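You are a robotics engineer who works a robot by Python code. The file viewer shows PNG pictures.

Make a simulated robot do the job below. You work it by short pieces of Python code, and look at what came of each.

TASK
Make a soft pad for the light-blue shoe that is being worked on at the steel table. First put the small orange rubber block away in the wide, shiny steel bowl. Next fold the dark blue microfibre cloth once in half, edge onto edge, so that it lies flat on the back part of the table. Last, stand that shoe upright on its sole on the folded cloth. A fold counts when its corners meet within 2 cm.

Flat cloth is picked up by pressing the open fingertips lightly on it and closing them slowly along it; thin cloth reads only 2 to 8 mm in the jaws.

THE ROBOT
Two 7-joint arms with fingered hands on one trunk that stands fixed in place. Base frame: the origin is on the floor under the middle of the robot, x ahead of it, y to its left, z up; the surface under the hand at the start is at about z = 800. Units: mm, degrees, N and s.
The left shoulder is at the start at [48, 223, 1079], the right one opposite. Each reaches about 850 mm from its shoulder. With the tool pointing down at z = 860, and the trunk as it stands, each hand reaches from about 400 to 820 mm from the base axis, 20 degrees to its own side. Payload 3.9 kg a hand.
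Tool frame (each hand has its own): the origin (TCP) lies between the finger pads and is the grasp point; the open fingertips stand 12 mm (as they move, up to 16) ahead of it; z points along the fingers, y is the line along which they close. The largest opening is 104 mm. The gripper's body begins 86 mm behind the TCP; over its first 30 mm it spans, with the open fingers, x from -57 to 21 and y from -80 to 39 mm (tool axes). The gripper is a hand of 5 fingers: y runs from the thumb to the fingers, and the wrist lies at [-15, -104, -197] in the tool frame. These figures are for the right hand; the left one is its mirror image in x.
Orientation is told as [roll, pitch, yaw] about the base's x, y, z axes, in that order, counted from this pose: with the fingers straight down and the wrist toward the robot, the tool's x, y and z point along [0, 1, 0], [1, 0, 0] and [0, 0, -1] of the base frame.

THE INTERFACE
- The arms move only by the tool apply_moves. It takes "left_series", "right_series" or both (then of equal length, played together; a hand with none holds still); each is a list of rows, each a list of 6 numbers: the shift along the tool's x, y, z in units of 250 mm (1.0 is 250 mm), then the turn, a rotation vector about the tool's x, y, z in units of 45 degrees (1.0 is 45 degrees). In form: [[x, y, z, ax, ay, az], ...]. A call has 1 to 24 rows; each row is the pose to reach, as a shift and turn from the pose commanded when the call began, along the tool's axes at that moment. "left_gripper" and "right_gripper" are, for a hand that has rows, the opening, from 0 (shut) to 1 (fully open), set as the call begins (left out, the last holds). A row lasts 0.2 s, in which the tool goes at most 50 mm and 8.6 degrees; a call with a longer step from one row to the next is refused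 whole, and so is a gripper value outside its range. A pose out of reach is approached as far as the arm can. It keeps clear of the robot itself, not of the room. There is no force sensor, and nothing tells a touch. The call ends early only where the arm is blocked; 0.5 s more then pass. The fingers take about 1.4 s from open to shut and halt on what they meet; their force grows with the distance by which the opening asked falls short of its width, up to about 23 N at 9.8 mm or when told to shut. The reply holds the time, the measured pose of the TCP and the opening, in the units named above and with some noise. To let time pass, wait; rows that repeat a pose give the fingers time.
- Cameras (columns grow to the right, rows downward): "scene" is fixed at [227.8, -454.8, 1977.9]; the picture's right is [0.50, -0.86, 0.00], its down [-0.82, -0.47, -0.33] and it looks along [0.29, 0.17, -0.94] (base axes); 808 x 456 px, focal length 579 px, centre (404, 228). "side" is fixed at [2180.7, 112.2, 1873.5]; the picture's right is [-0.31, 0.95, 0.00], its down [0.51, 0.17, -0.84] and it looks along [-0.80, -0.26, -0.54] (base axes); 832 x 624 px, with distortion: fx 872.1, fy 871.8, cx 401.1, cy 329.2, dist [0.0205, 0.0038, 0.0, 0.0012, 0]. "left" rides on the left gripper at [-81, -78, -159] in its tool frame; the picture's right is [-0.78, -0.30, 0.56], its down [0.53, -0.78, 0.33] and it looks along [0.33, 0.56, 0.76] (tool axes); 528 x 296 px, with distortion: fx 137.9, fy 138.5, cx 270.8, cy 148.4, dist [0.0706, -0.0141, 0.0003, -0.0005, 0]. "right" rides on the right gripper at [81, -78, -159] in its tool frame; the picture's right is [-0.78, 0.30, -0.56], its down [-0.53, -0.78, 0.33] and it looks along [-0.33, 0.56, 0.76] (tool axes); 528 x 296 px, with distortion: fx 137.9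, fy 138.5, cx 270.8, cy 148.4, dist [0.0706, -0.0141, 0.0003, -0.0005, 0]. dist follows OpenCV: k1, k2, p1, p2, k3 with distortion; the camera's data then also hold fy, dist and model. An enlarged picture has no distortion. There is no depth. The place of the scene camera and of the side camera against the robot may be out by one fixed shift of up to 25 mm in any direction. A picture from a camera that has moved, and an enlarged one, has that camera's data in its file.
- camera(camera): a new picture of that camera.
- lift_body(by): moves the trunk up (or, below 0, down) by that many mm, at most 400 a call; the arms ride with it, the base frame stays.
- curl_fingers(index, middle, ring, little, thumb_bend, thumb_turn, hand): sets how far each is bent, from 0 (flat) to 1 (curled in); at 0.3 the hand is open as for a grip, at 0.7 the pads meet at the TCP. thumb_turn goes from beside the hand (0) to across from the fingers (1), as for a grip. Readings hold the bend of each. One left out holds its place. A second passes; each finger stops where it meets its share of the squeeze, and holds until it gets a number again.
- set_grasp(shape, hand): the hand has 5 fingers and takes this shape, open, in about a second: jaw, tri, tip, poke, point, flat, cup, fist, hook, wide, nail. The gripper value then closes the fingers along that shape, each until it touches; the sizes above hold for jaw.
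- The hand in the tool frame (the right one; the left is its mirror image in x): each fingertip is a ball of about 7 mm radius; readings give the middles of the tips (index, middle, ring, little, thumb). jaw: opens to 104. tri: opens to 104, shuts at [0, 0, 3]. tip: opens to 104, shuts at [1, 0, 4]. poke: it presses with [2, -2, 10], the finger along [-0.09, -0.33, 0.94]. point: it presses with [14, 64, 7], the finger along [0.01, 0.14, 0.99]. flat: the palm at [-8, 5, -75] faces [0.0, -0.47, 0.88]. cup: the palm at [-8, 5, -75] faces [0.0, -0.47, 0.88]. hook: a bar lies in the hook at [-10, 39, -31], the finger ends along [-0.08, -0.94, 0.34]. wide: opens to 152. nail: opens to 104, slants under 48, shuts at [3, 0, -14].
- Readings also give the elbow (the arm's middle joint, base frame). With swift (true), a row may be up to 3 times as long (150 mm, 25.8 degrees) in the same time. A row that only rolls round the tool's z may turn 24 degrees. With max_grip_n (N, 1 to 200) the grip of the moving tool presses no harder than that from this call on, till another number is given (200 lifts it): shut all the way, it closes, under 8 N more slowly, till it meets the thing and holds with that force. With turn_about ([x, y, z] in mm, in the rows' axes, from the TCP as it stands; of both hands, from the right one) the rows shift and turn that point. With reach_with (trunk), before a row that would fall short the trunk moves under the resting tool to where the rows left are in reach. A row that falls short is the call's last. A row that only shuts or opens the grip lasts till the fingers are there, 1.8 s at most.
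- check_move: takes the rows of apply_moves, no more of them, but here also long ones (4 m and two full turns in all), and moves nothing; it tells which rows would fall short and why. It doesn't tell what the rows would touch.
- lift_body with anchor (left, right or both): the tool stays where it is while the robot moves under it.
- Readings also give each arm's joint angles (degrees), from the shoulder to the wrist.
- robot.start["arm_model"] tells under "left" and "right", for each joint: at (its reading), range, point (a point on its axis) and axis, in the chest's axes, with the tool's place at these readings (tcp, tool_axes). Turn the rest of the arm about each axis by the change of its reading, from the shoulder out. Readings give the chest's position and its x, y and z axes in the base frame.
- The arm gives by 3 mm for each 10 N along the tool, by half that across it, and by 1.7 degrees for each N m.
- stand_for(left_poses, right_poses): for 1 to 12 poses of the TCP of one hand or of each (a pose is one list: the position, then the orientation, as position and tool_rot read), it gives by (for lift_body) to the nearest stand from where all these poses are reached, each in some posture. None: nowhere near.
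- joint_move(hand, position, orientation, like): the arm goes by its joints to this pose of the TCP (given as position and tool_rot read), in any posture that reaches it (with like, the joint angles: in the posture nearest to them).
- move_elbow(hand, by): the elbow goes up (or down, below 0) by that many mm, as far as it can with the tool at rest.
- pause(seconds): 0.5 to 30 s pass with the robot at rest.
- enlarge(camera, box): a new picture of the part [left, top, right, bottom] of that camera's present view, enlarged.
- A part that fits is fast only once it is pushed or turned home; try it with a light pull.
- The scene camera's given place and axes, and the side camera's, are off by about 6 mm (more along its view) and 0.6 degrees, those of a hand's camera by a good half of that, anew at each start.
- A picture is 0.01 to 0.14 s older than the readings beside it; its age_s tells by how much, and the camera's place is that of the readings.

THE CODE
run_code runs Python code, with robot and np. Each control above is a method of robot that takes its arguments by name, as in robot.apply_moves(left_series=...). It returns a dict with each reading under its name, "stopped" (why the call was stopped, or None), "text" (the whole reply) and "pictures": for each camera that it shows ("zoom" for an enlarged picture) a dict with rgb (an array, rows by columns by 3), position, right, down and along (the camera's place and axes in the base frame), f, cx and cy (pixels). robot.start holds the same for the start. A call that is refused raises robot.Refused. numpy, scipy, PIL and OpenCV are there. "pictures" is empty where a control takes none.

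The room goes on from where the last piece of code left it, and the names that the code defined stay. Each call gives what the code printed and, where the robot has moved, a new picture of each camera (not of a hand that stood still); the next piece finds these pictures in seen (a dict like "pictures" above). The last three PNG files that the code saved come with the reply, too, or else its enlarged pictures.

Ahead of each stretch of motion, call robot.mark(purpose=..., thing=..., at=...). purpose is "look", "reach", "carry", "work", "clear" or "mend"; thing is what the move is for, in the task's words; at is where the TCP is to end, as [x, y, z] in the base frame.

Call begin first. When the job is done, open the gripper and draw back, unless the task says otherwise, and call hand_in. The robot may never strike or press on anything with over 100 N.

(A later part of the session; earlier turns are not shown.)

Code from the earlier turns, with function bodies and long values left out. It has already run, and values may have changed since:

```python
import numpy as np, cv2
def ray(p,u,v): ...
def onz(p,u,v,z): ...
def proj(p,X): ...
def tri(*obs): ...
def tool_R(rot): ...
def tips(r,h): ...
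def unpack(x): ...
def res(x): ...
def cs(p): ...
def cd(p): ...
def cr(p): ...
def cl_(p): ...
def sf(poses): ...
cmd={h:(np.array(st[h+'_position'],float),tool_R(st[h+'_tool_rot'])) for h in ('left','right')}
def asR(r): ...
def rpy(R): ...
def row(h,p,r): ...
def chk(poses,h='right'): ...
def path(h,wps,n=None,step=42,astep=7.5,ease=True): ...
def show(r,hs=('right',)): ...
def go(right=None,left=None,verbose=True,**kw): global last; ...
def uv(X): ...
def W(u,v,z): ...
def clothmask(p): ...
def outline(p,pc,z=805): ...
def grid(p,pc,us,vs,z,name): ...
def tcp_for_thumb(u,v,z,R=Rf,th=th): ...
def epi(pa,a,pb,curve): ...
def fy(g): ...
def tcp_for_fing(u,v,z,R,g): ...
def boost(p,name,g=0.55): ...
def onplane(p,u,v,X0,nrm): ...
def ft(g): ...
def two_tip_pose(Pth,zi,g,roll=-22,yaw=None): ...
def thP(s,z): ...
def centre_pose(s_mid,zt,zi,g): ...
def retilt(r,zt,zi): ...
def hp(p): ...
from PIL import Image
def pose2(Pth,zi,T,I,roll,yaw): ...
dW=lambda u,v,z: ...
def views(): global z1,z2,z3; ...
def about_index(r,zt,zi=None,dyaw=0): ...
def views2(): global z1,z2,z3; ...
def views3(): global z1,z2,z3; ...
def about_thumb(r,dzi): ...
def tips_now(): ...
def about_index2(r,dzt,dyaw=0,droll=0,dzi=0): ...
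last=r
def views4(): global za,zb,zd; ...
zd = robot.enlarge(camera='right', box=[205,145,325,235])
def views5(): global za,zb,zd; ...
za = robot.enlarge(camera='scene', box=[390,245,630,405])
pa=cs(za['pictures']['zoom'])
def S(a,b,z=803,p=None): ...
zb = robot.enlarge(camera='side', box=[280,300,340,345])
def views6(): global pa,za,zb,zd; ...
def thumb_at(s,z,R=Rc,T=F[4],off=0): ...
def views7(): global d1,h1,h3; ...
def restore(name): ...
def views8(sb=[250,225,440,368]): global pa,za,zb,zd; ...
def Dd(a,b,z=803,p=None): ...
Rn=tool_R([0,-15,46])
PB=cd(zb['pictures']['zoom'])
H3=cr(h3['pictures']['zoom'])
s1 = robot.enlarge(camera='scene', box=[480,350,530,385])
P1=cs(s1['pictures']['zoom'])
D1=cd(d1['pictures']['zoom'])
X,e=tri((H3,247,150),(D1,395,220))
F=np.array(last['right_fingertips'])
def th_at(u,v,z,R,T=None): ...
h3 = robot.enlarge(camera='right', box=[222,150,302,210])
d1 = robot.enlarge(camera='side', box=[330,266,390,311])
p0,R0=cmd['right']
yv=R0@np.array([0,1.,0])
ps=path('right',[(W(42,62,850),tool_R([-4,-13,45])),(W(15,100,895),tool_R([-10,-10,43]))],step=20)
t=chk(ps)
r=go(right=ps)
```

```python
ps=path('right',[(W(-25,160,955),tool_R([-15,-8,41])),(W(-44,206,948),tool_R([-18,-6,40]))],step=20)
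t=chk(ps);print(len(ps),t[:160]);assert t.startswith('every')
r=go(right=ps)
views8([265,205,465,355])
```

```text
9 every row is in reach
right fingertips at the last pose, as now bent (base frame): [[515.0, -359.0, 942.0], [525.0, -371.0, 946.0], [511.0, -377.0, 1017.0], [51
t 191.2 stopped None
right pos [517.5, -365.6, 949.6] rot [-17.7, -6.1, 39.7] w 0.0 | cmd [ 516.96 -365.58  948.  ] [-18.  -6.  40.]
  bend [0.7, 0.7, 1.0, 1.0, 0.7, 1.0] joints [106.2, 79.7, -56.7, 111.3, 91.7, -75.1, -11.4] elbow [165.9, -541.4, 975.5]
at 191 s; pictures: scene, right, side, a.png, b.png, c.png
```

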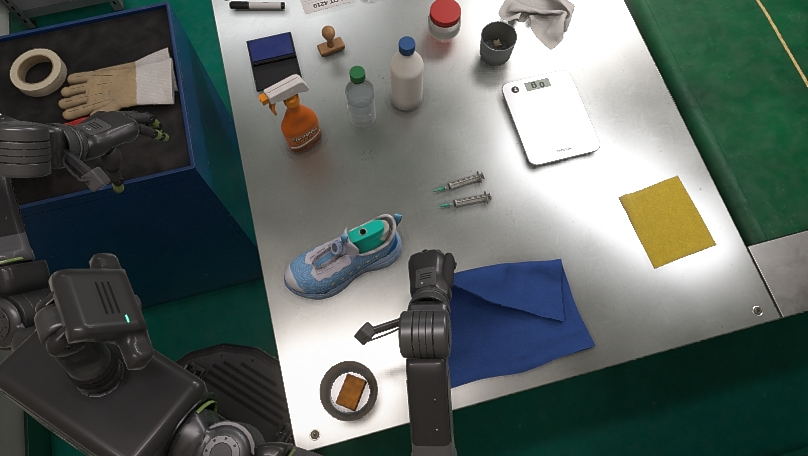

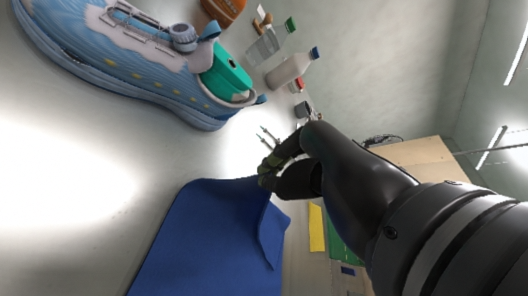

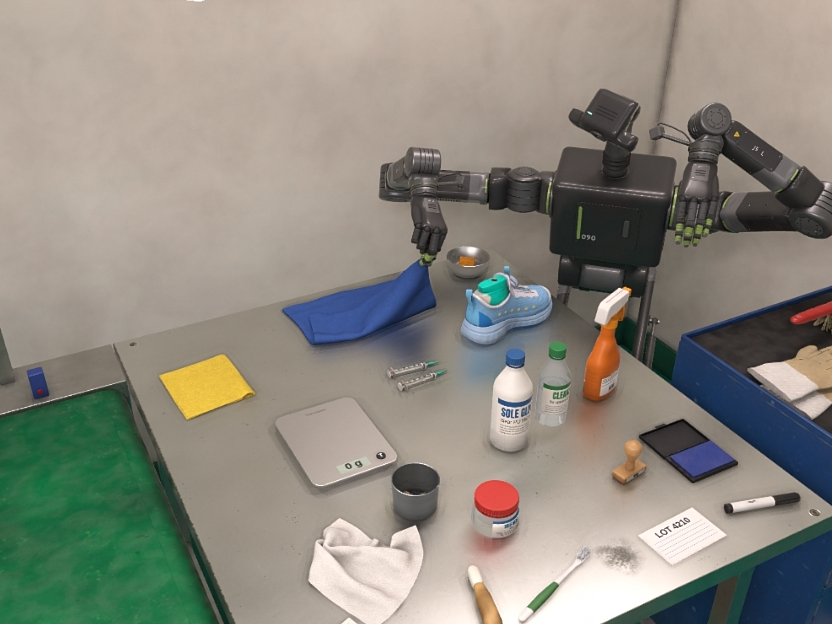

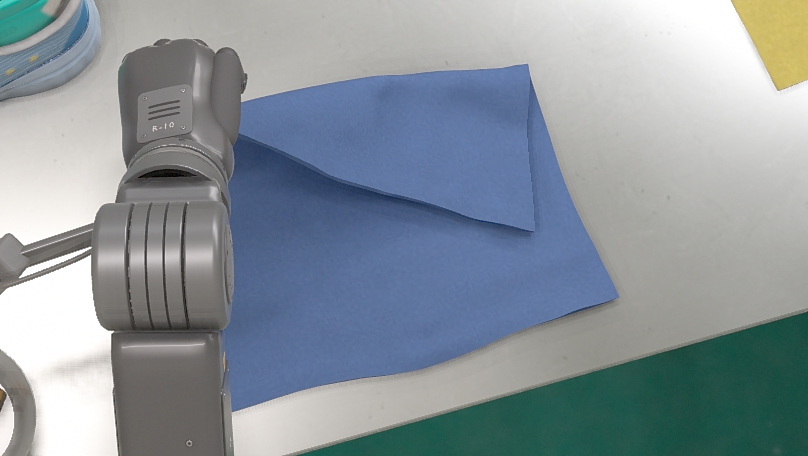

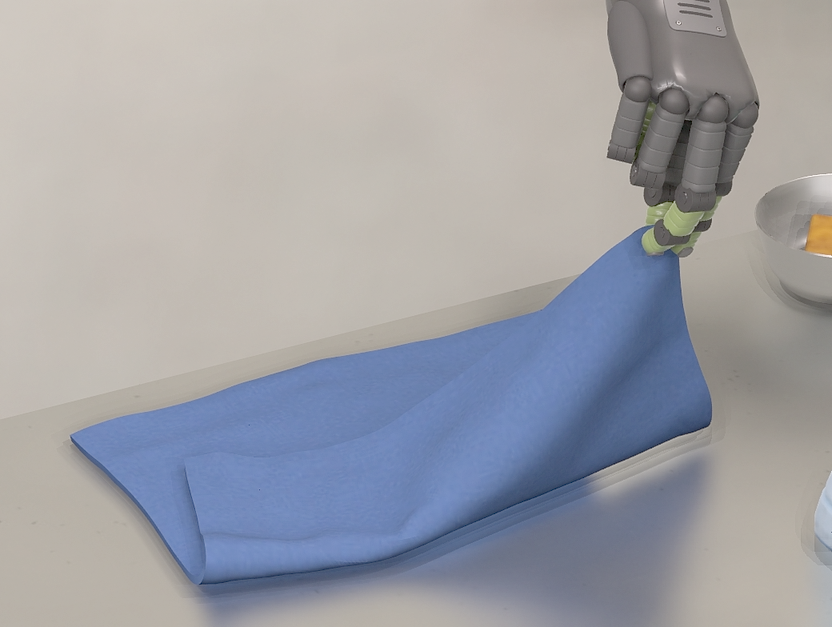

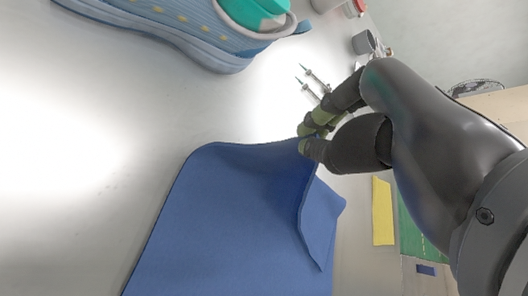

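```python
robot.mark(purpose='work',thing='near corner of the dark blue cloth (onto the lower corner)',at=[float(x) for x in W(-61,37,821)])
ps=path('right',[(W(-51,172,945),tool_R([-15,-7,33])),(W(-57,112,890),tool_R([-8,-10,20])),(W(-59,72,853),tool_R([-2,-13,8]))],step=20)
t=chk(ps+[(W(-61,37,821),tool_R([0,-15,3]))]);print(len(ps),t[:160]);assert t.startswith('every')
r=go(right=ps)
views8([265,235,465,385])
```

```text
10 every row is in reach
right fingertips at the last pose, as now bent (base frame): [[387.0, -463.0, 818.0], [388.0, -479.0, 817.0], [366.0, -498.0, 883.0], [364
t 193.5 stopped None
right pos [410.1, -449.2, 853.2] rot [-1.6, -12.6, 7.8] w 0.0 | cmd [ 410.95 -448.91  853.  ] [ -2. -13.   8.]
  bend [0.7, 0.7, 1.0, 1.0, 0.7, 1.0] joints [101.6, 115.2, -73.2, 127.9, 91.5, -48.7, 7.8] elbow [-27.9, -528.0, 980.3]
at 194 s; pictures: scene, right, side, a.png, b.png, c.png
```

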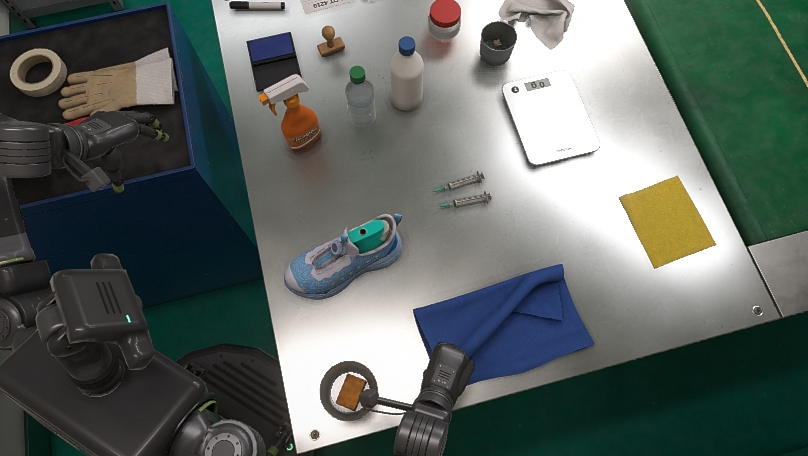

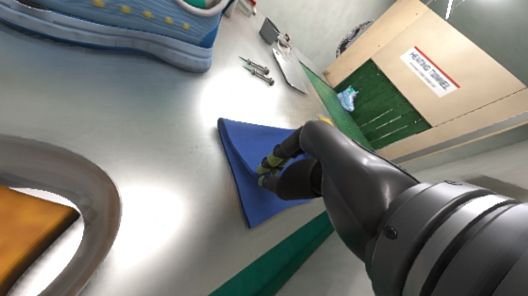

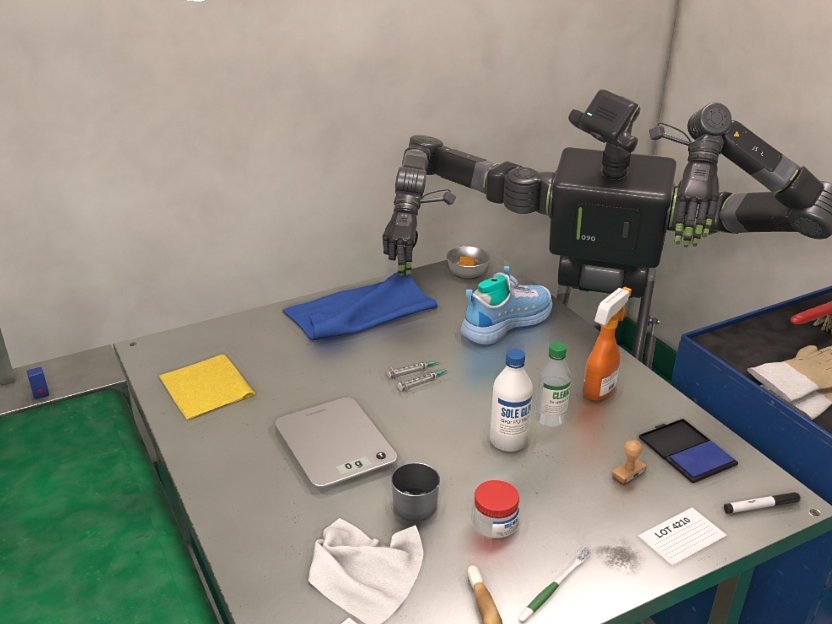

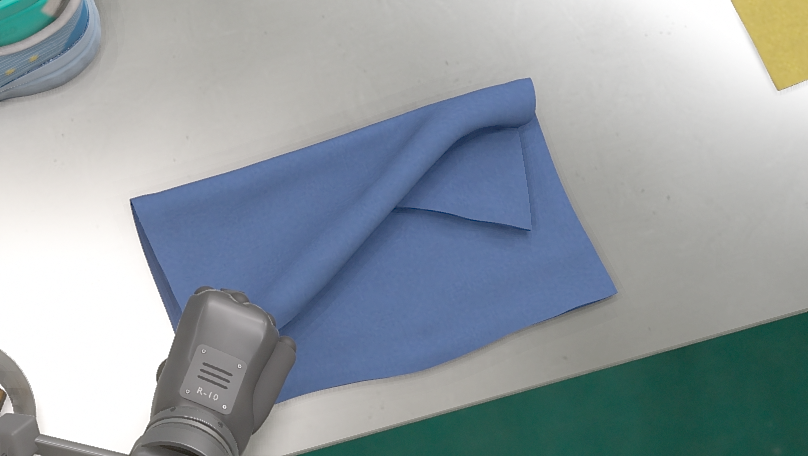

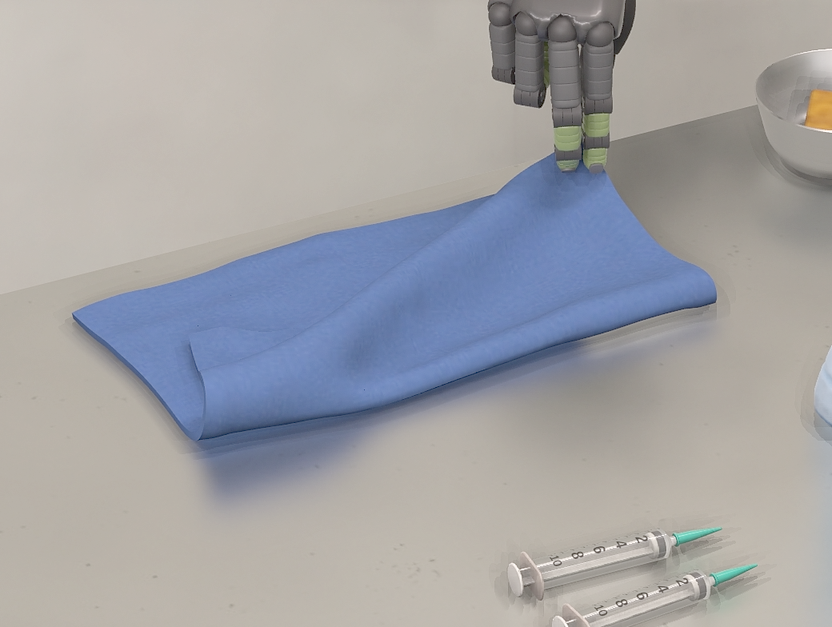

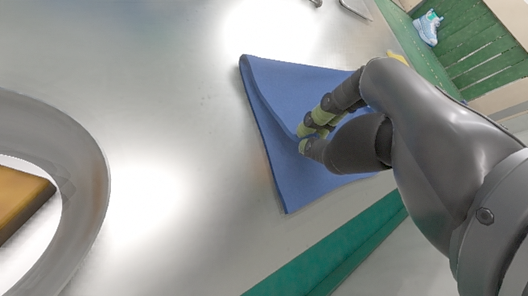

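```python
PB=cd(zb['pictures']['zoom']);PH=cr(zd['pictures']['zoom'])
X,e=tri((pa,130,200),(PH,241,55));print('fold near',np.round(uv(X),1),np.round(e,1),S(130,200,810).round(1))
print('lower near (hand)',np.round(uv(onz(PH,286,213,801)),1),np.round(uv(onz(PH,288,210,804)),1))
print('far end',S(531,78,810).round(1),'lower far',S(617,293,803).round(1),'far tip',S(530,229,809).round(1))
for a in [(200,183),(300,151),(400,115),(470,92)]: print(S(*a,812).round(1))
h3 = robot.enlarge(camera='right', box=[205,105,315,240]);boost(h3['pictures']['zoom'],'a.png',0.5);H3=cr(h3['pictures']['zoom'])
d1 = robot.enlarge(camera='side', box=[378,255,450,312]);boost(d1['pictures']['zoom'],'b.png',0.5);D1=cd(d1['pictures']['zoom'])
print(np.round(uv(tips(last,'right')),1))
```

```text
fold near [[-87.8 188.2 812.8]] [0.4 0.4] [-87.3 188.5 810. ]
lower near (hand) [[-73.9  14.5 801. ]] [[-73.   16.4 804. ]]
far end [240.2 203.3 810. ] lower far [248.   30.6 803. ] far tip [199.5  91.7 809. ]
[-32.6 187.4 812. ]
[ 48.4 192.2 812. ]
[131.4 200.1 812. ]
[189.8 204.1 812. ]
[[-65.1  79.  849.4]
 [-51.1  70.2 848.9]
 [-52.5  42.7 916. ]
 [-44.2  34.1 921.6]
 [-64.8  63.6 847. ]]
at 194 s; pictures: a.png, b.png
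```

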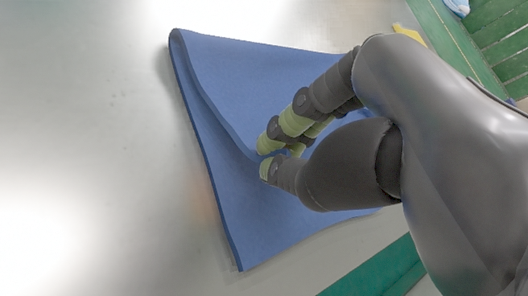

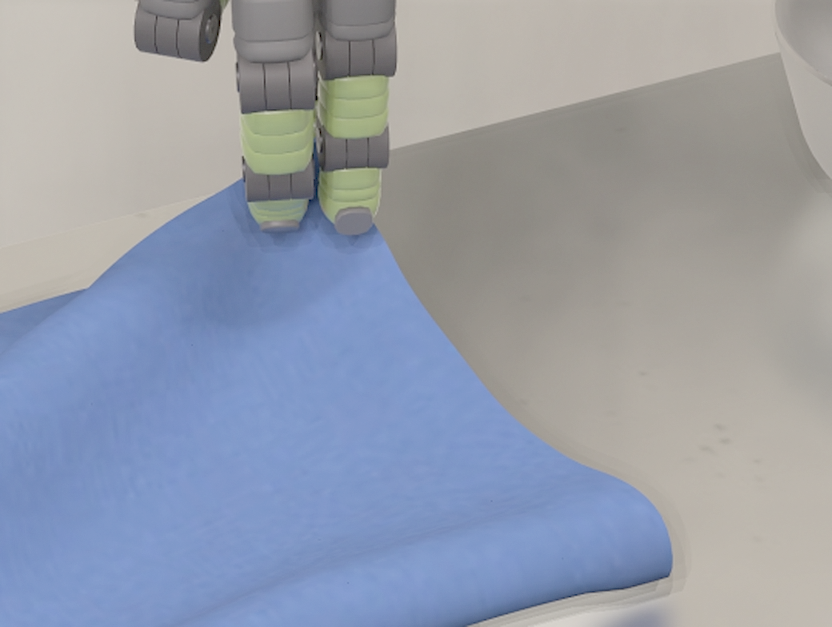

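```python
Rf_=tool_R([0,-18,3])
ps=path('right',[(W(-58,55,836),tool_R([-1,-16,5])),(W(-57,42,823),Rf_)],step=10)
r=go(right=ps)
print(np.round(uv(tips(r,'right')),1))
def views9():
    global za,pa,h3,H3,d1,D1
    za = robot.enlarge(camera='scene', box=[390,235,640,405]);pa=cs(za['pictures']['zoom']);boost(za['pictures']['zoom'],'a.png')
    h3 = robot.enlarge(camera='right', box=[195,105,315,225]);boost(h3['pictures']['zoom'],'b.png',0.5);H3=cr(h3['pictures']['zoom'])
    d1 = robot.enlarge(camera='side', box=[372,255,452,315]);boost(d1['pictures']['zoom'],'c.png',0.5);D1=cd(d1['pictures']['zoom'])
views9()
```

```text
t 195.2 stopped None
right pos [390.6, -470.2, 824.8] rot [0.2, -17.6, 2.8] w 0.0 | cmd [ 390.98 -471.39  823.  ] [  0. -18.   3.]
  bend [0.7, 0.7, 1.0, 1.0, 0.7, 1.0] joints [103.5, 123.8, -83.9, 129.9, 89.3, -36.5, 5.6] elbow [-77.2, -505.8, 974.3]
[[-63.1  51.1 821.5]
 [-49.2  41.1 820.1]
 [-55.7   8.3 885. ]
 [-48.3  -1.3 890.1]
 [-63.9  35.9 817.8]]
at 196 s; pictures: scene, right, side, a.png, b.png, c.png
```

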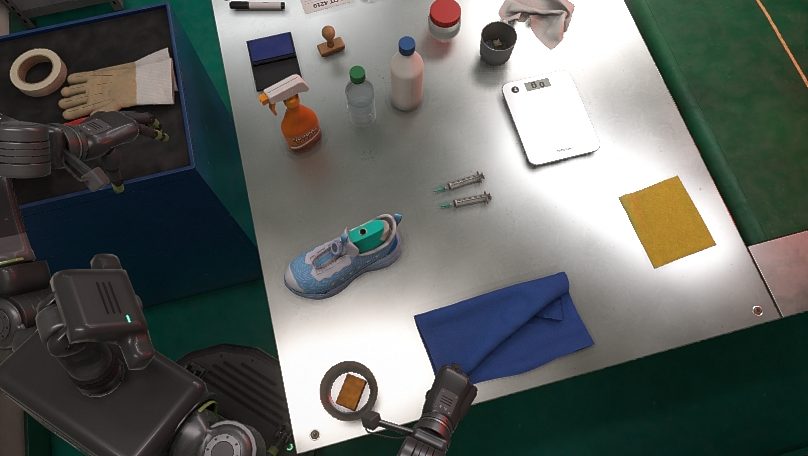

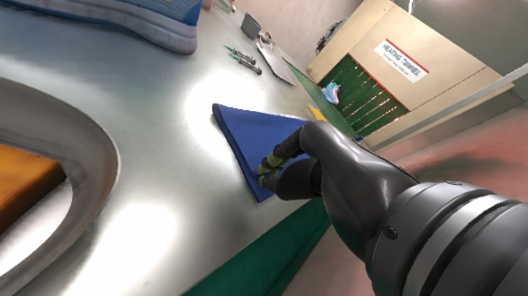

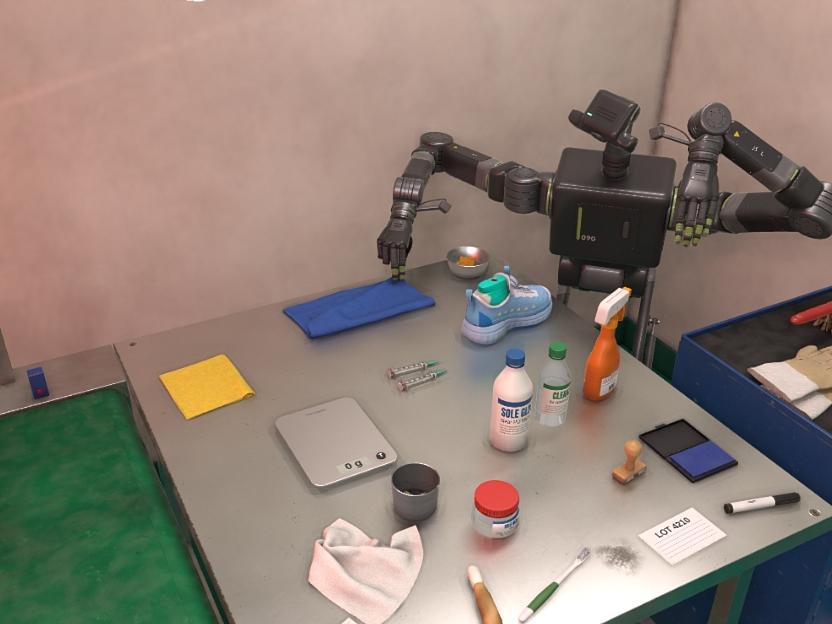

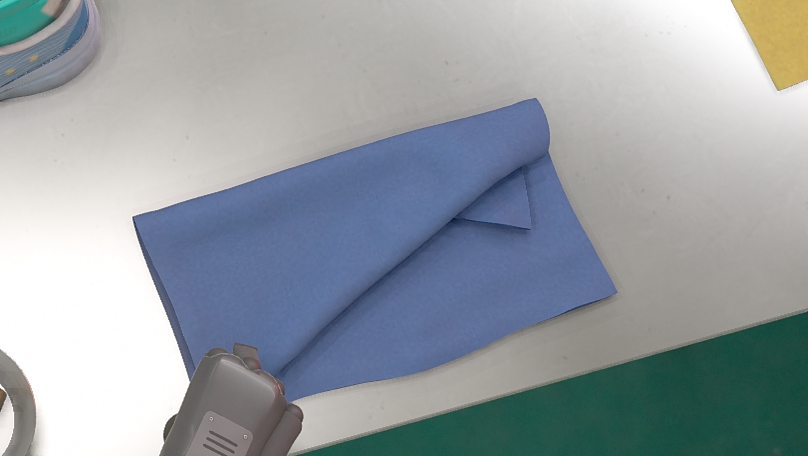

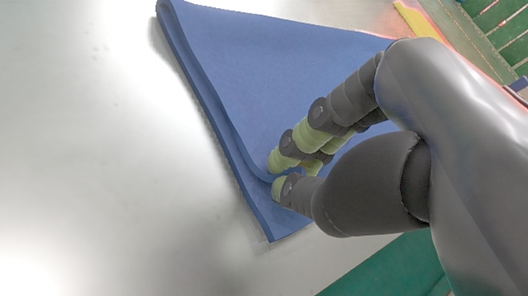

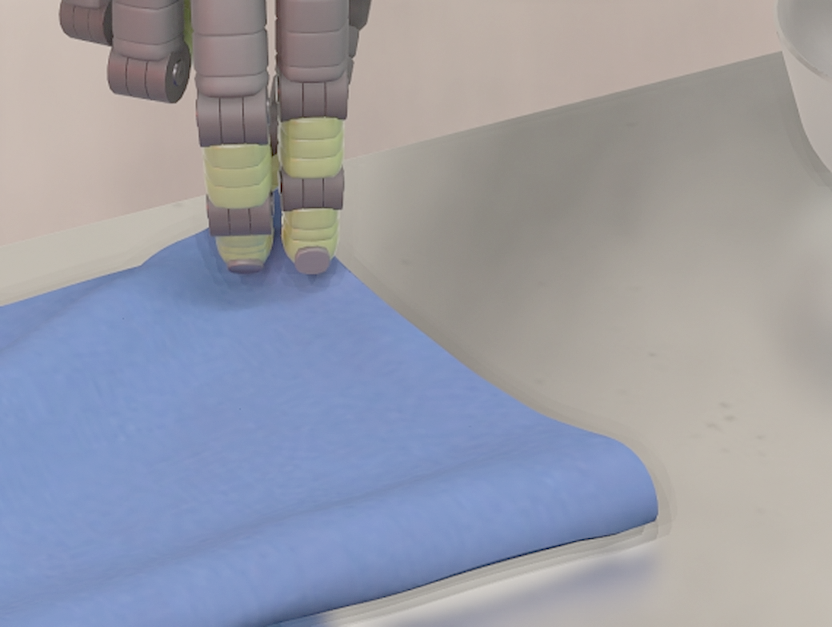

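```python
print('fold near',S(133,217,808).round(1),'far end',S(536,98,812).round(1),'lower far',S(617,293,803).round(1),'far tip',S(530,229,809).round(1))
for a in [(200,197),(300,165),(400,134),(470,116)]: print(S(*a,810).round(1))
print('lower near (hand)',np.round(uv(onz(H3,270,243,800.5)),1),np.round(uv(onz(H3,272,238,804)),1))
X,e=tri((pa,133,217),(H3,162,0));print(np.round(uv(X),1),e)
h4 = robot.enlarge(camera='right', box=[238,150,298,210]);boost(h4['pictures']['zoom'],'a.png',0.45);H4=cr(h4['pictures']['zoom'])
d2 = robot.enlarge(camera='side', box=[388,264,412,284]);boost(d2['pictures']['zoom'],'b.png',0.5);D2=cd(d2['pictures']['zoom'])
for z in (825,830,835,840): print('tip?',np.round(uv(onz(D1,277,192,z)),1),np.round(proj(H4,onz(D1,277,192,z))))
```

```text
fold near [-88.3 175.7 808. ] far end [237.7 186.7 812. ] lower far [248.   30.6 803. ] far tip [199.5  91.7 809. ]
[-35.2 177.4 810. ]
[ 45.5 182.1 810. ]
[127.2 186.2 810. ]
[184.1 186.3 810. ]
lower near (hand) [[-72.3  12.4 800.5]] [[-72.6  14.  804. ]]
[[-87.8 174.3 812.2]] [1.0009121342963943, 1.0009121342964082]
tip? [[-64.   29.6 825. ]] [[263. 157.]]
tip? [[-59.9  37.7 830. ]] [[272. 118.]]
tip? [[-55.8  45.9 835. ]] [[280.  80.]]
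tip? [[-51.7  54.  840. ]] [[288.  44.]]
at 196 s; pictures: a.png, b.png
```

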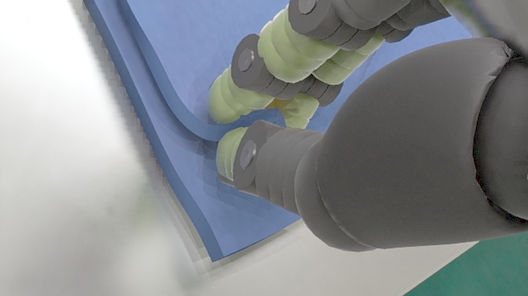

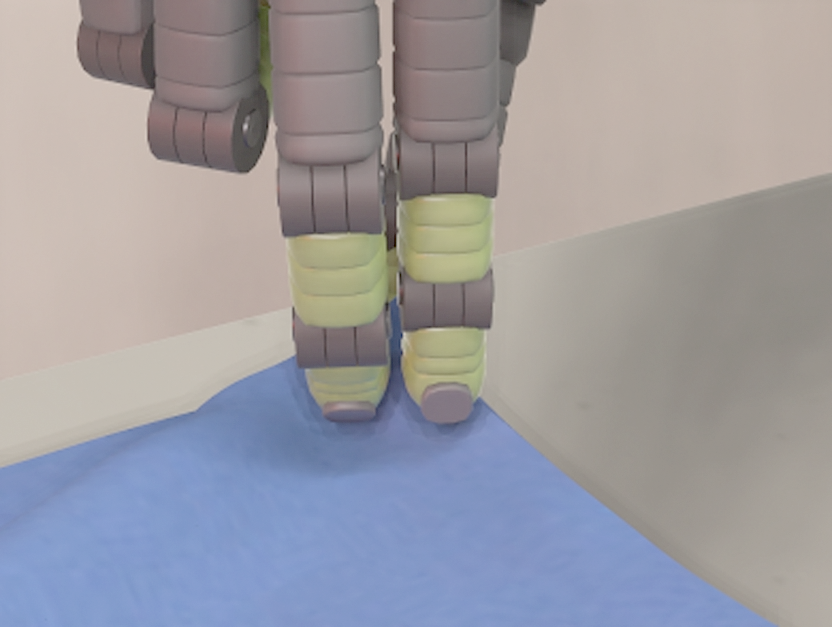

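```python
p0,R0=cmd['right']
r=go(right=[(p0+dW(-2,-2,-1),R0),(p0+dW(-5,-5,-2),tool_R([0,-14,3]))],right_gripper=0.25)
F=np.array(r['right_fingertips']);print(F,np.round(uv(tips(r,'right')),1))
Fm=(F[0]+F[1])/2
def fi_at(u,v,z,R): return W(u,v,z)-R@Fm
Rs=tool_R([0,-3,3]);Rs1=tool_R([0,-9,3])
ps=[(fi_at(-55,46,817.5,Rs1),Rs1),(fi_at(-60,41,815.5,Rs),Rs),(fi_at(-64,37,814.5,Rs),Rs),(fi_at(-68,33,813.2,Rs),Rs)]
t=chk(ps);print(t[:60]);assert t.startswith('every')
r=go(right=ps)
print(np.round(uv(tips(r,'right')),1))
h4 = robot.enlarge(camera='right', box=[228,125,308,205]);boost(h4['pictures']['zoom'],'a.png',0.45);H4=cr(h4['pictures']['zoom'])
d2 = robot.enlarge(camera='side', box=[380,260,420,290]);boost(d2['pictures']['zoom'],'b.png',0.5);D2=cd(d2['pictures']['zoom'])
```

```text
t 196.6 stopped None
right pos [384.9, -469.8, 821.0] rot [0.2, -13.8, 2.9] w 25.4 | cmd [ 383.91 -471.33  821.  ] [ -0. -14.   3.]
  bend [0.6, 0.59, 0.97, 0.98, 0.59, 1.0] joints [101.9, 122.9, -81.2, 129.5, 90.4, -40.9, 6.1] elbow [-64.4, -507.5, 978.9]
[[  7.9  20.9   3.6]
 [ -8.8  20.6   2.7]
 [-24.9  -5.3 -59. ]
 [-36.6  -8.6 -65. ]
 [  0.2 -21.1   3. ]] [[-54.2  59.8 822.5]
 [-42.1  48.4 823.3]
 [-56.4   7.8 876.9]
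 [-50.7  -3.5 881.9]
 [-75.7  24.1 813.1]]
every row is in reach
right fingertips at the last pose, as 
t 198.0 stopped None
right pos [356.1, -469.8, 816.6] rot [0.3, -2.8, 2.9] w 28.0 | cmd [ 355.96 -470.51  815.26] [ 0. -3.  3.]
  bend [0.6, 0.6, 0.95, 0.96, 0.59, 1.0] joints [98.0, 121.8, -74.7, 128.7, 94.7, -53.2, 6.2] elbow [-59.2, -515.0, 989.8]
[[-75.2  39.7 813.5]
 [-61.8  27.7 815.1]
 [-69.5  -6.3 871. ]
 [-63.4 -15.3 878. ]
 [-96.7   2.8 812.6]]
at 198 s; pictures: scene, right, side, a.png, b.png
```

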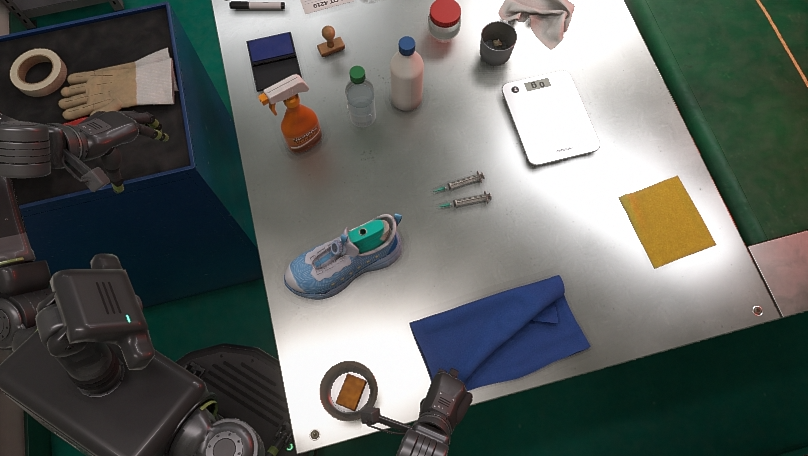

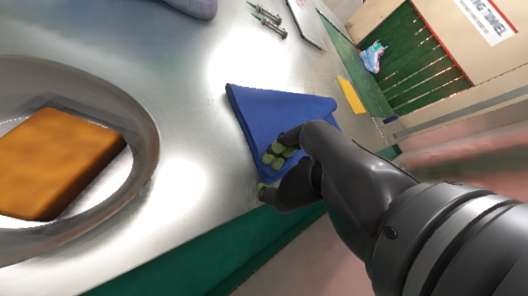

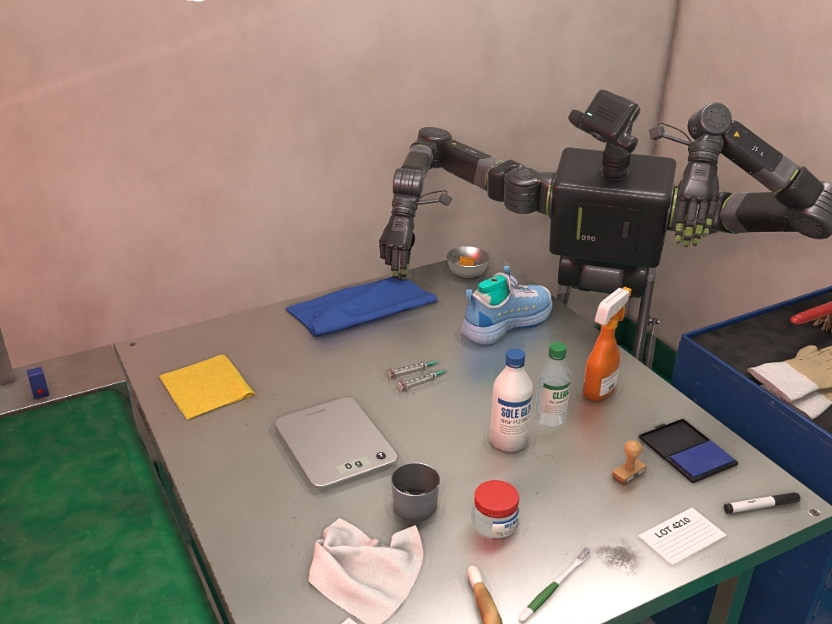

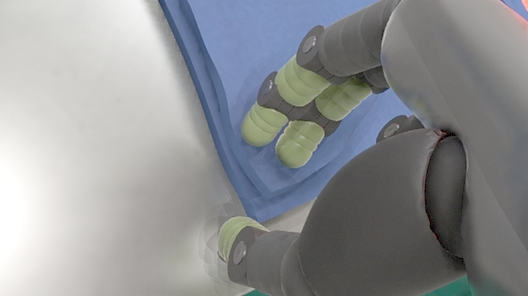

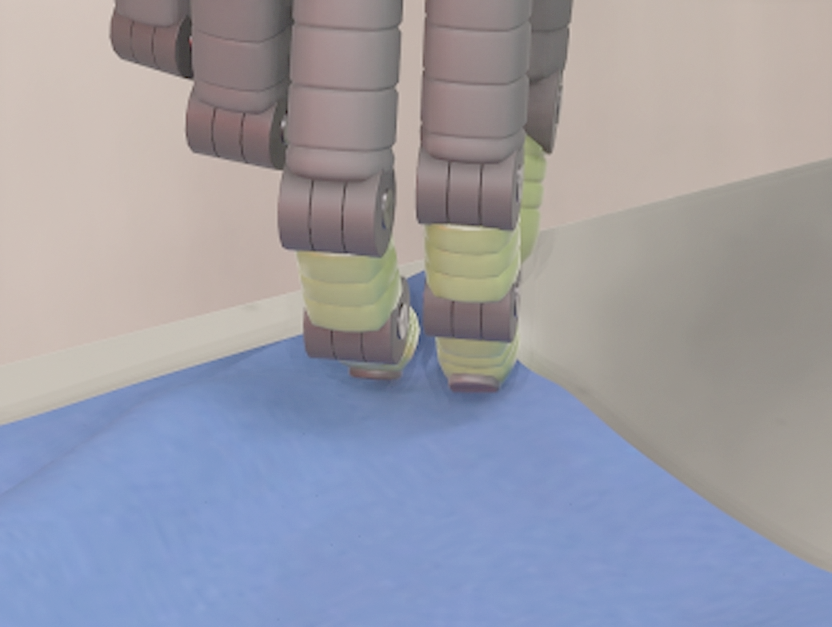

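```python
views8([265,245,445,380])
PB=cd(zb['pictures']['zoom'])
print(pa['rgb'].shape if 'rgb' in pa else None, zb['pictures']['zoom']['rgb'].shape)
print(uv(tips_now()).round(1))
print(F, Fm)
```

```text
(456, 808, 3) (627, 832, 3)
[[-74.9  38.6 813. ]
 [-62.1  27.4 814. ]
 [-69.6  -5.9 870. ]
 [-63.2 -15.  877. ]
 [-96.5   2.4 812. ]]
[[  7.9  20.9   3.6]
 [ -8.8  20.6   2.7]
 [-24.9  -5.3 -59. ]
 [-36.6  -8.6 -65. ]
 [  0.2 -21.1   3. ]] [-0.45 20.75  3.15]
at 198 s; pictures: scene, side, a.png, b.png, c.png
```

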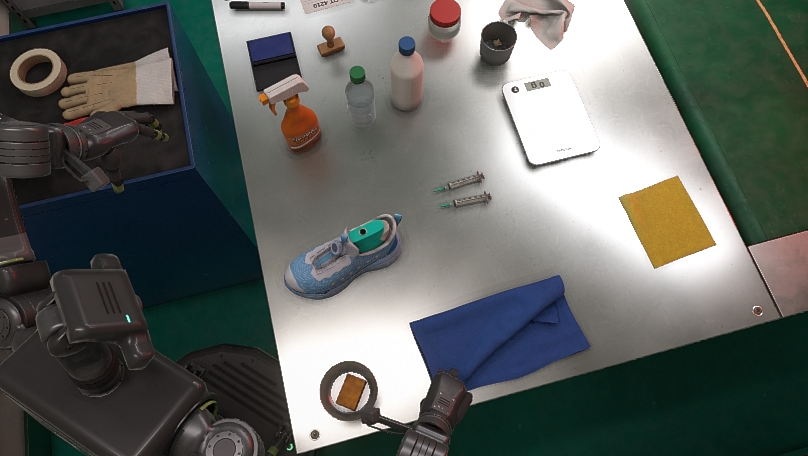

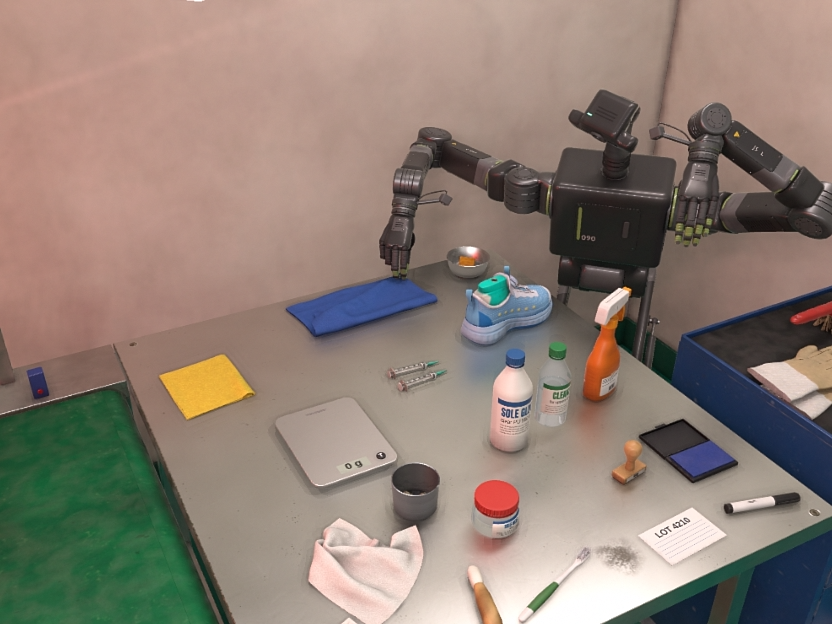

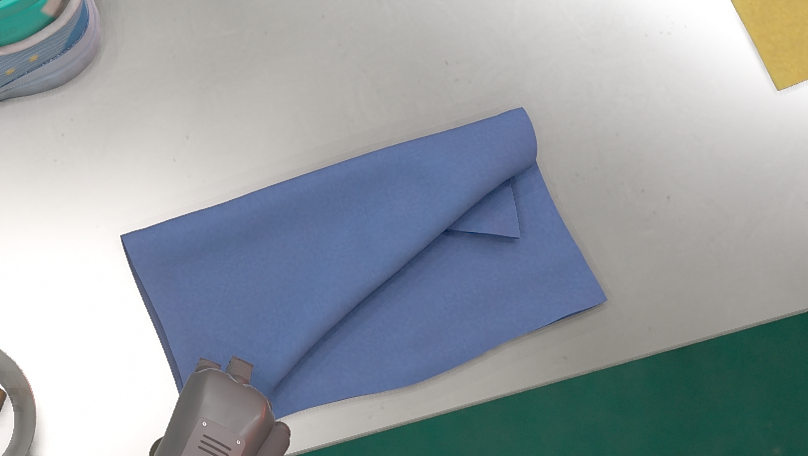

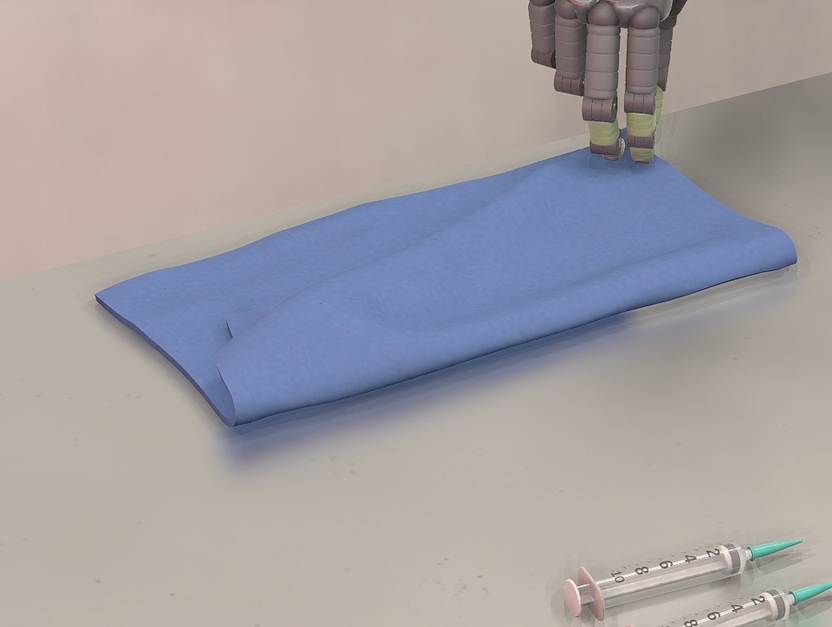

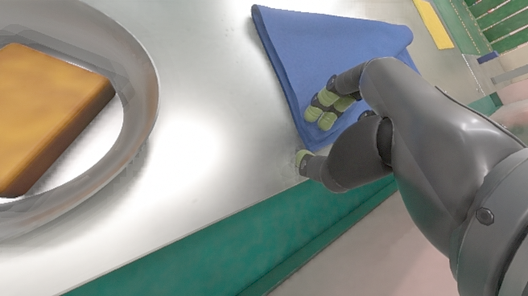

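```python
for n,(a,b,z) in dict(nearfold=(122,236,812),farfold=(522,108,815),farlow=(606,300,804),tip=(519,238,809),tipL=(448,230,812),tipU=(513,181,812),pleatfar=(537,160,815),pleatnear=(273,390,812),lowmid=(410,384,806),low2=(540,328,806)).items():
    print(n,S(a,b,z).round(1))
for n,(a,b,z) in dict(farlow=(96,296,804),tip=(227,321,810),farfoldbot=(234,426,801),nearfoldbot=(795,264,801),nearc=(627,128,804)).items():
    print(n,Dd(a,b,z).round(1))
print(uv(tri((pa,519,238),(PB,227,321))[0]),tri((pa,519,238),(PB,227,321))[1])
print(uv(tri((pa,606,300),(PB,96,296))[0]))
z1 = robot.enlarge(camera='scene', box=[500,265,610,365]);boost(z1['pictures']['zoom'],'a.png',0.45);P1=cs(z1['pictures']['zoom'])
d1 = robot.enlarge(camera='side', box=[280,280,360,340]);boost(d1['pictures']['zoom'],'b.png',0.5);D1=cd(d1['pictures']['zoom'])
h1 = robot.enlarge(camera='right', box=[210,100,330,220]);boost(h1['pictures']['zoom'],'c.png',0.45);H1=cr(h1['pictures']['zoom'])
```

```text
nearfold [-100.3  163.1  812. ]
farfold [223.5 181.3 815. ]
farlow [237.9  27.7 804. ]
tip [189.1  87.3 809. ]
tipL [138.5 106.1 812. ]
tipU [198.5 129.3 812. ]
pleatfar [220.8 139.7 815. ]
pleatnear [-22.4  26.8 812. ]
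lowmid [ 76.6   6.2 806. ]
low2 [182.5  20.5 806. ]
farlow [237.2  28.  804. ]
tip [189.9  91.4 810. ]
farfoldbot [219.3 171.2 801. ]
nearfoldbot [-101.5  161.   801. ]
nearc [-88.3  -6.8 804. ]
[[189.03  87.69 807.83]] [0.503951430347847, 0.5039514303479521]
[[237.47  27.9  804.11]]
at 198 s; pictures: a.png, b.png, c.png
```

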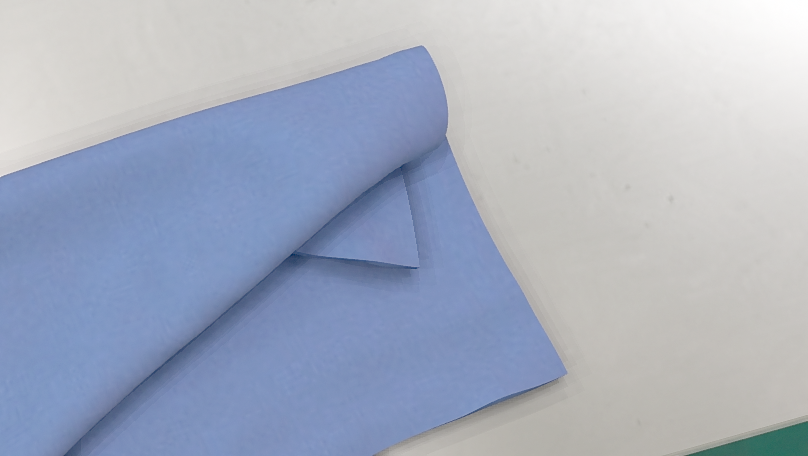

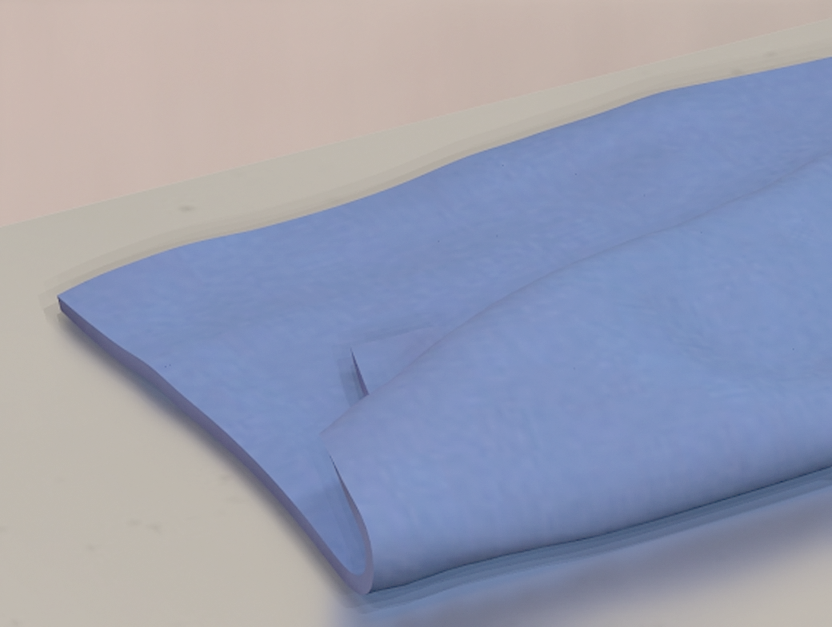

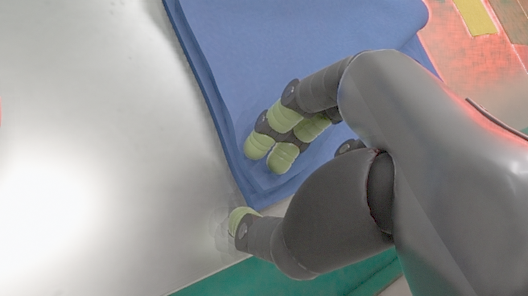

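```python
def stretch(p,name,lo=1,hi=99):
    im=p['rgb'].astype(float).mean(2)
    im=cv2.GaussianBlur(im,(0,0),1.2)
    a,b=np.percentile(im,[lo,hi]);o=(np.clip((im-a)/(b-a),0,1)*255).astype(np.uint8)
    o=cv2.cvtColor(o,cv2.COLOR_GRAY2RGB)
    if name: Image.fromarray(o).save(name)
    return o
def avg(cam,box,n=6):
    acc=None
    for i in range(n):
        z=robot.enlarge(camera=cam,box=box)['pictures']['zoom']
        acc=z['rgb'].astype(float) if acc is None else acc+z['rgb']
    z=dict(z);z['rgb']=(acc/n);return z
s1=avg('scene',[520,295,570,335]);S1=cs(s1)
d2=avg('side',[305,303,345,325]);D2=cd(d2)
o1=stretch(s1,'a.png');o2=stretch(d2,None,1,97)
Image.fromarray(o2).save('b.png')
o3=o2.copy()
for (a,b) in [(417,268),(390,264),(360,260),(330,256),(300,252)]:
    for z,c in ((807.5,(255,0,0)),(811,(0,255,0)),(815,(255,255,0))):
        X=onz(P1,a,b,z);x,y=proj(D2,X)[0];cv2.circle(o3,(int(x),int(y)),2,c,-1)
    print(uv(onz(P1,a,b,809)).round(1))
Image.fromarray(o3).save('c.png')
```

```text
[[189.1  87.3 809. ]]
[[178.1  92.  809. ]]
[[165.8  97.  809. ]]
[[153.5 102.  809. ]]
[[141.2 107.  809. ]]
at 198 s; pictures: a.png, b.png, c.png
```

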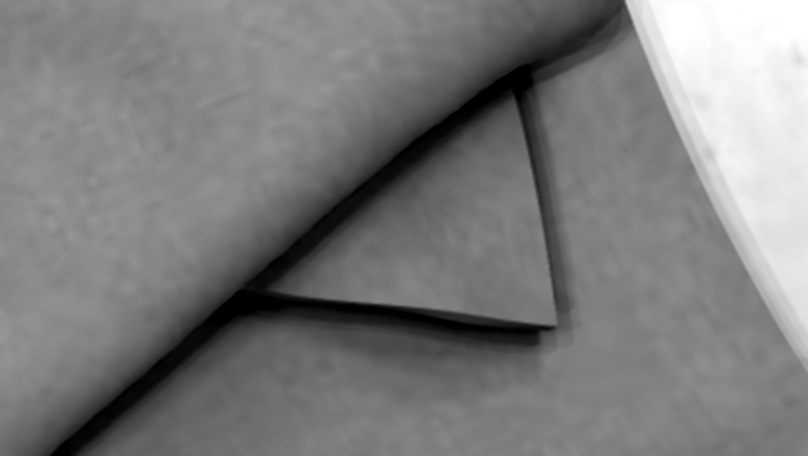

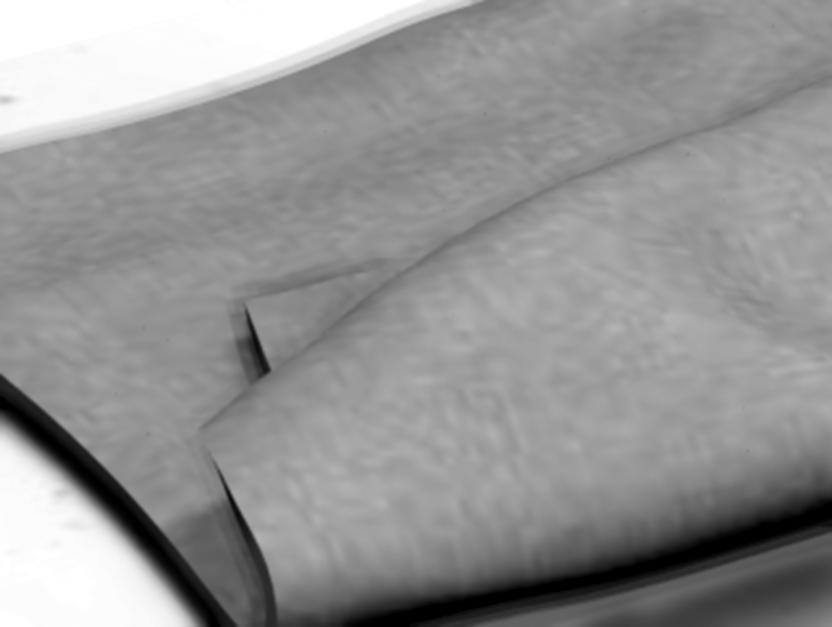

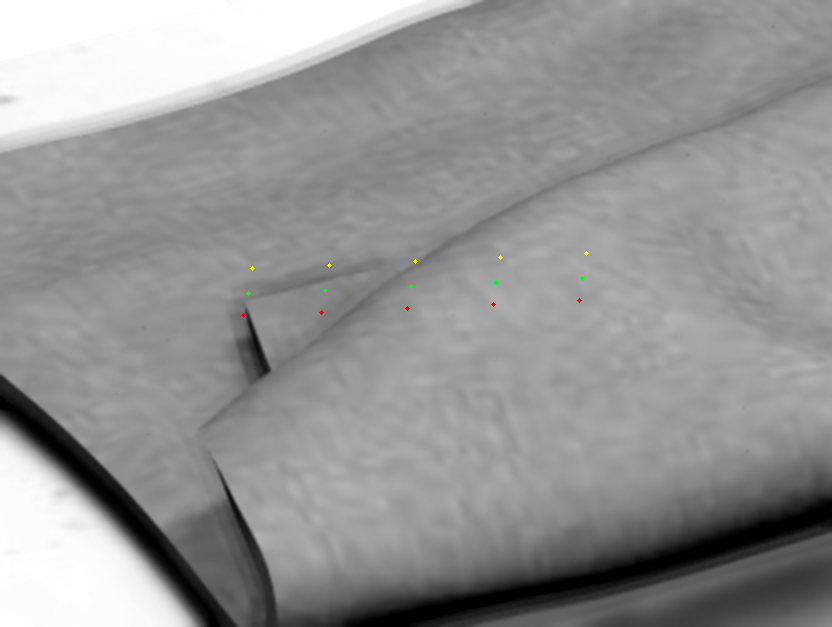

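```python
F=np.array(last['right_fingertips'])
Rg=tool_R([0,-24,-10])
p0,R0=cmd['right']
pre=th_at(154,77,818,Rg)
wps=[(p0+[0,0,14],R0),(p0+dW(25,6,42),tool_R([0,-6,1])),(th_at(115,60,856,tool_R([0,-19,-7])),tool_R([0,-19,-7])),(th_at(150,73,832,Rg),Rg),(pre,Rg)]
ps=[(p0+[0,0,8],R0)]
sv=cmd['right'];cmd['right']=ps[0];ps+=path('right',wps[1:],step=36);cmd['right']=sv
for p,R in ps: print(uv(p+R@F[4]).round(0),uv(p+R@F[0]).round(0))
t=chk(ps);print(len(ps),t[:200])
for q in [(176,97,815,[0,-24,-10]),(215,120,900,[0,-22,0]),(222,170,940,[-10,-18,10]),(222,42,818,[0,-20,12])]:
    print(q,chk([(th_at(*q[:3],tool_R(q[3])),tool_R(q[3]))])[:90])
```

```text
[[-96.   2. 819.]] [[-75.  39. 820.]]
[[-87.   5. 836.]] [[-65.  41. 838.]]
[[-65.  10. 853.]] [[-43.  46. 856.]]
[[-37.  18. 855.]] [[-13.  53. 860.]]
[[ -3.  27. 856.]] [[ 21.  61. 863.]]
[[ 33.  36. 857.]] [[ 58.  70. 865.]]
[[ 69.  46. 857.]] [[ 94.  79. 867.]]
[[103.  56. 856.]] [[129.  88. 868.]]
[[134.  66. 848.]] [[161.  96. 863.]]
[[151.  74. 830.]] [[178. 103. 846.]]
[[154.  77. 818.]] [[181. 106. 834.]]
11 every row is in reach
right fingertips at the last pose, as now bent (base frame): [[603.0, -596.0, 834.0], [599.0, -613.0, 835.0], [549.0, -620.0, 877.0], [543.0, -630.0, 882.0], [564.0, -597.0, 818.
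(176, 97, 815, [0, -24, -10]) every row is in reach
right fingertips at the last pose, as now bent (base frame): [[632.0
(215, 120, 900, [0, -22, 0]) every row is in reach
right fingertips at the last pose, as now bent (base frame): [[676.0
(222, 170, 940, [-10, -18, 10]) every row is in reach
right fingertips at the last pose, as now bent (base frame): [[716.0
(222, 42, 818, [0, -20, 12]) every row is in reach
right fingertips at the last pose, as now bent (base frame): [[623.0
at 198 s; pictures: scene, side
```

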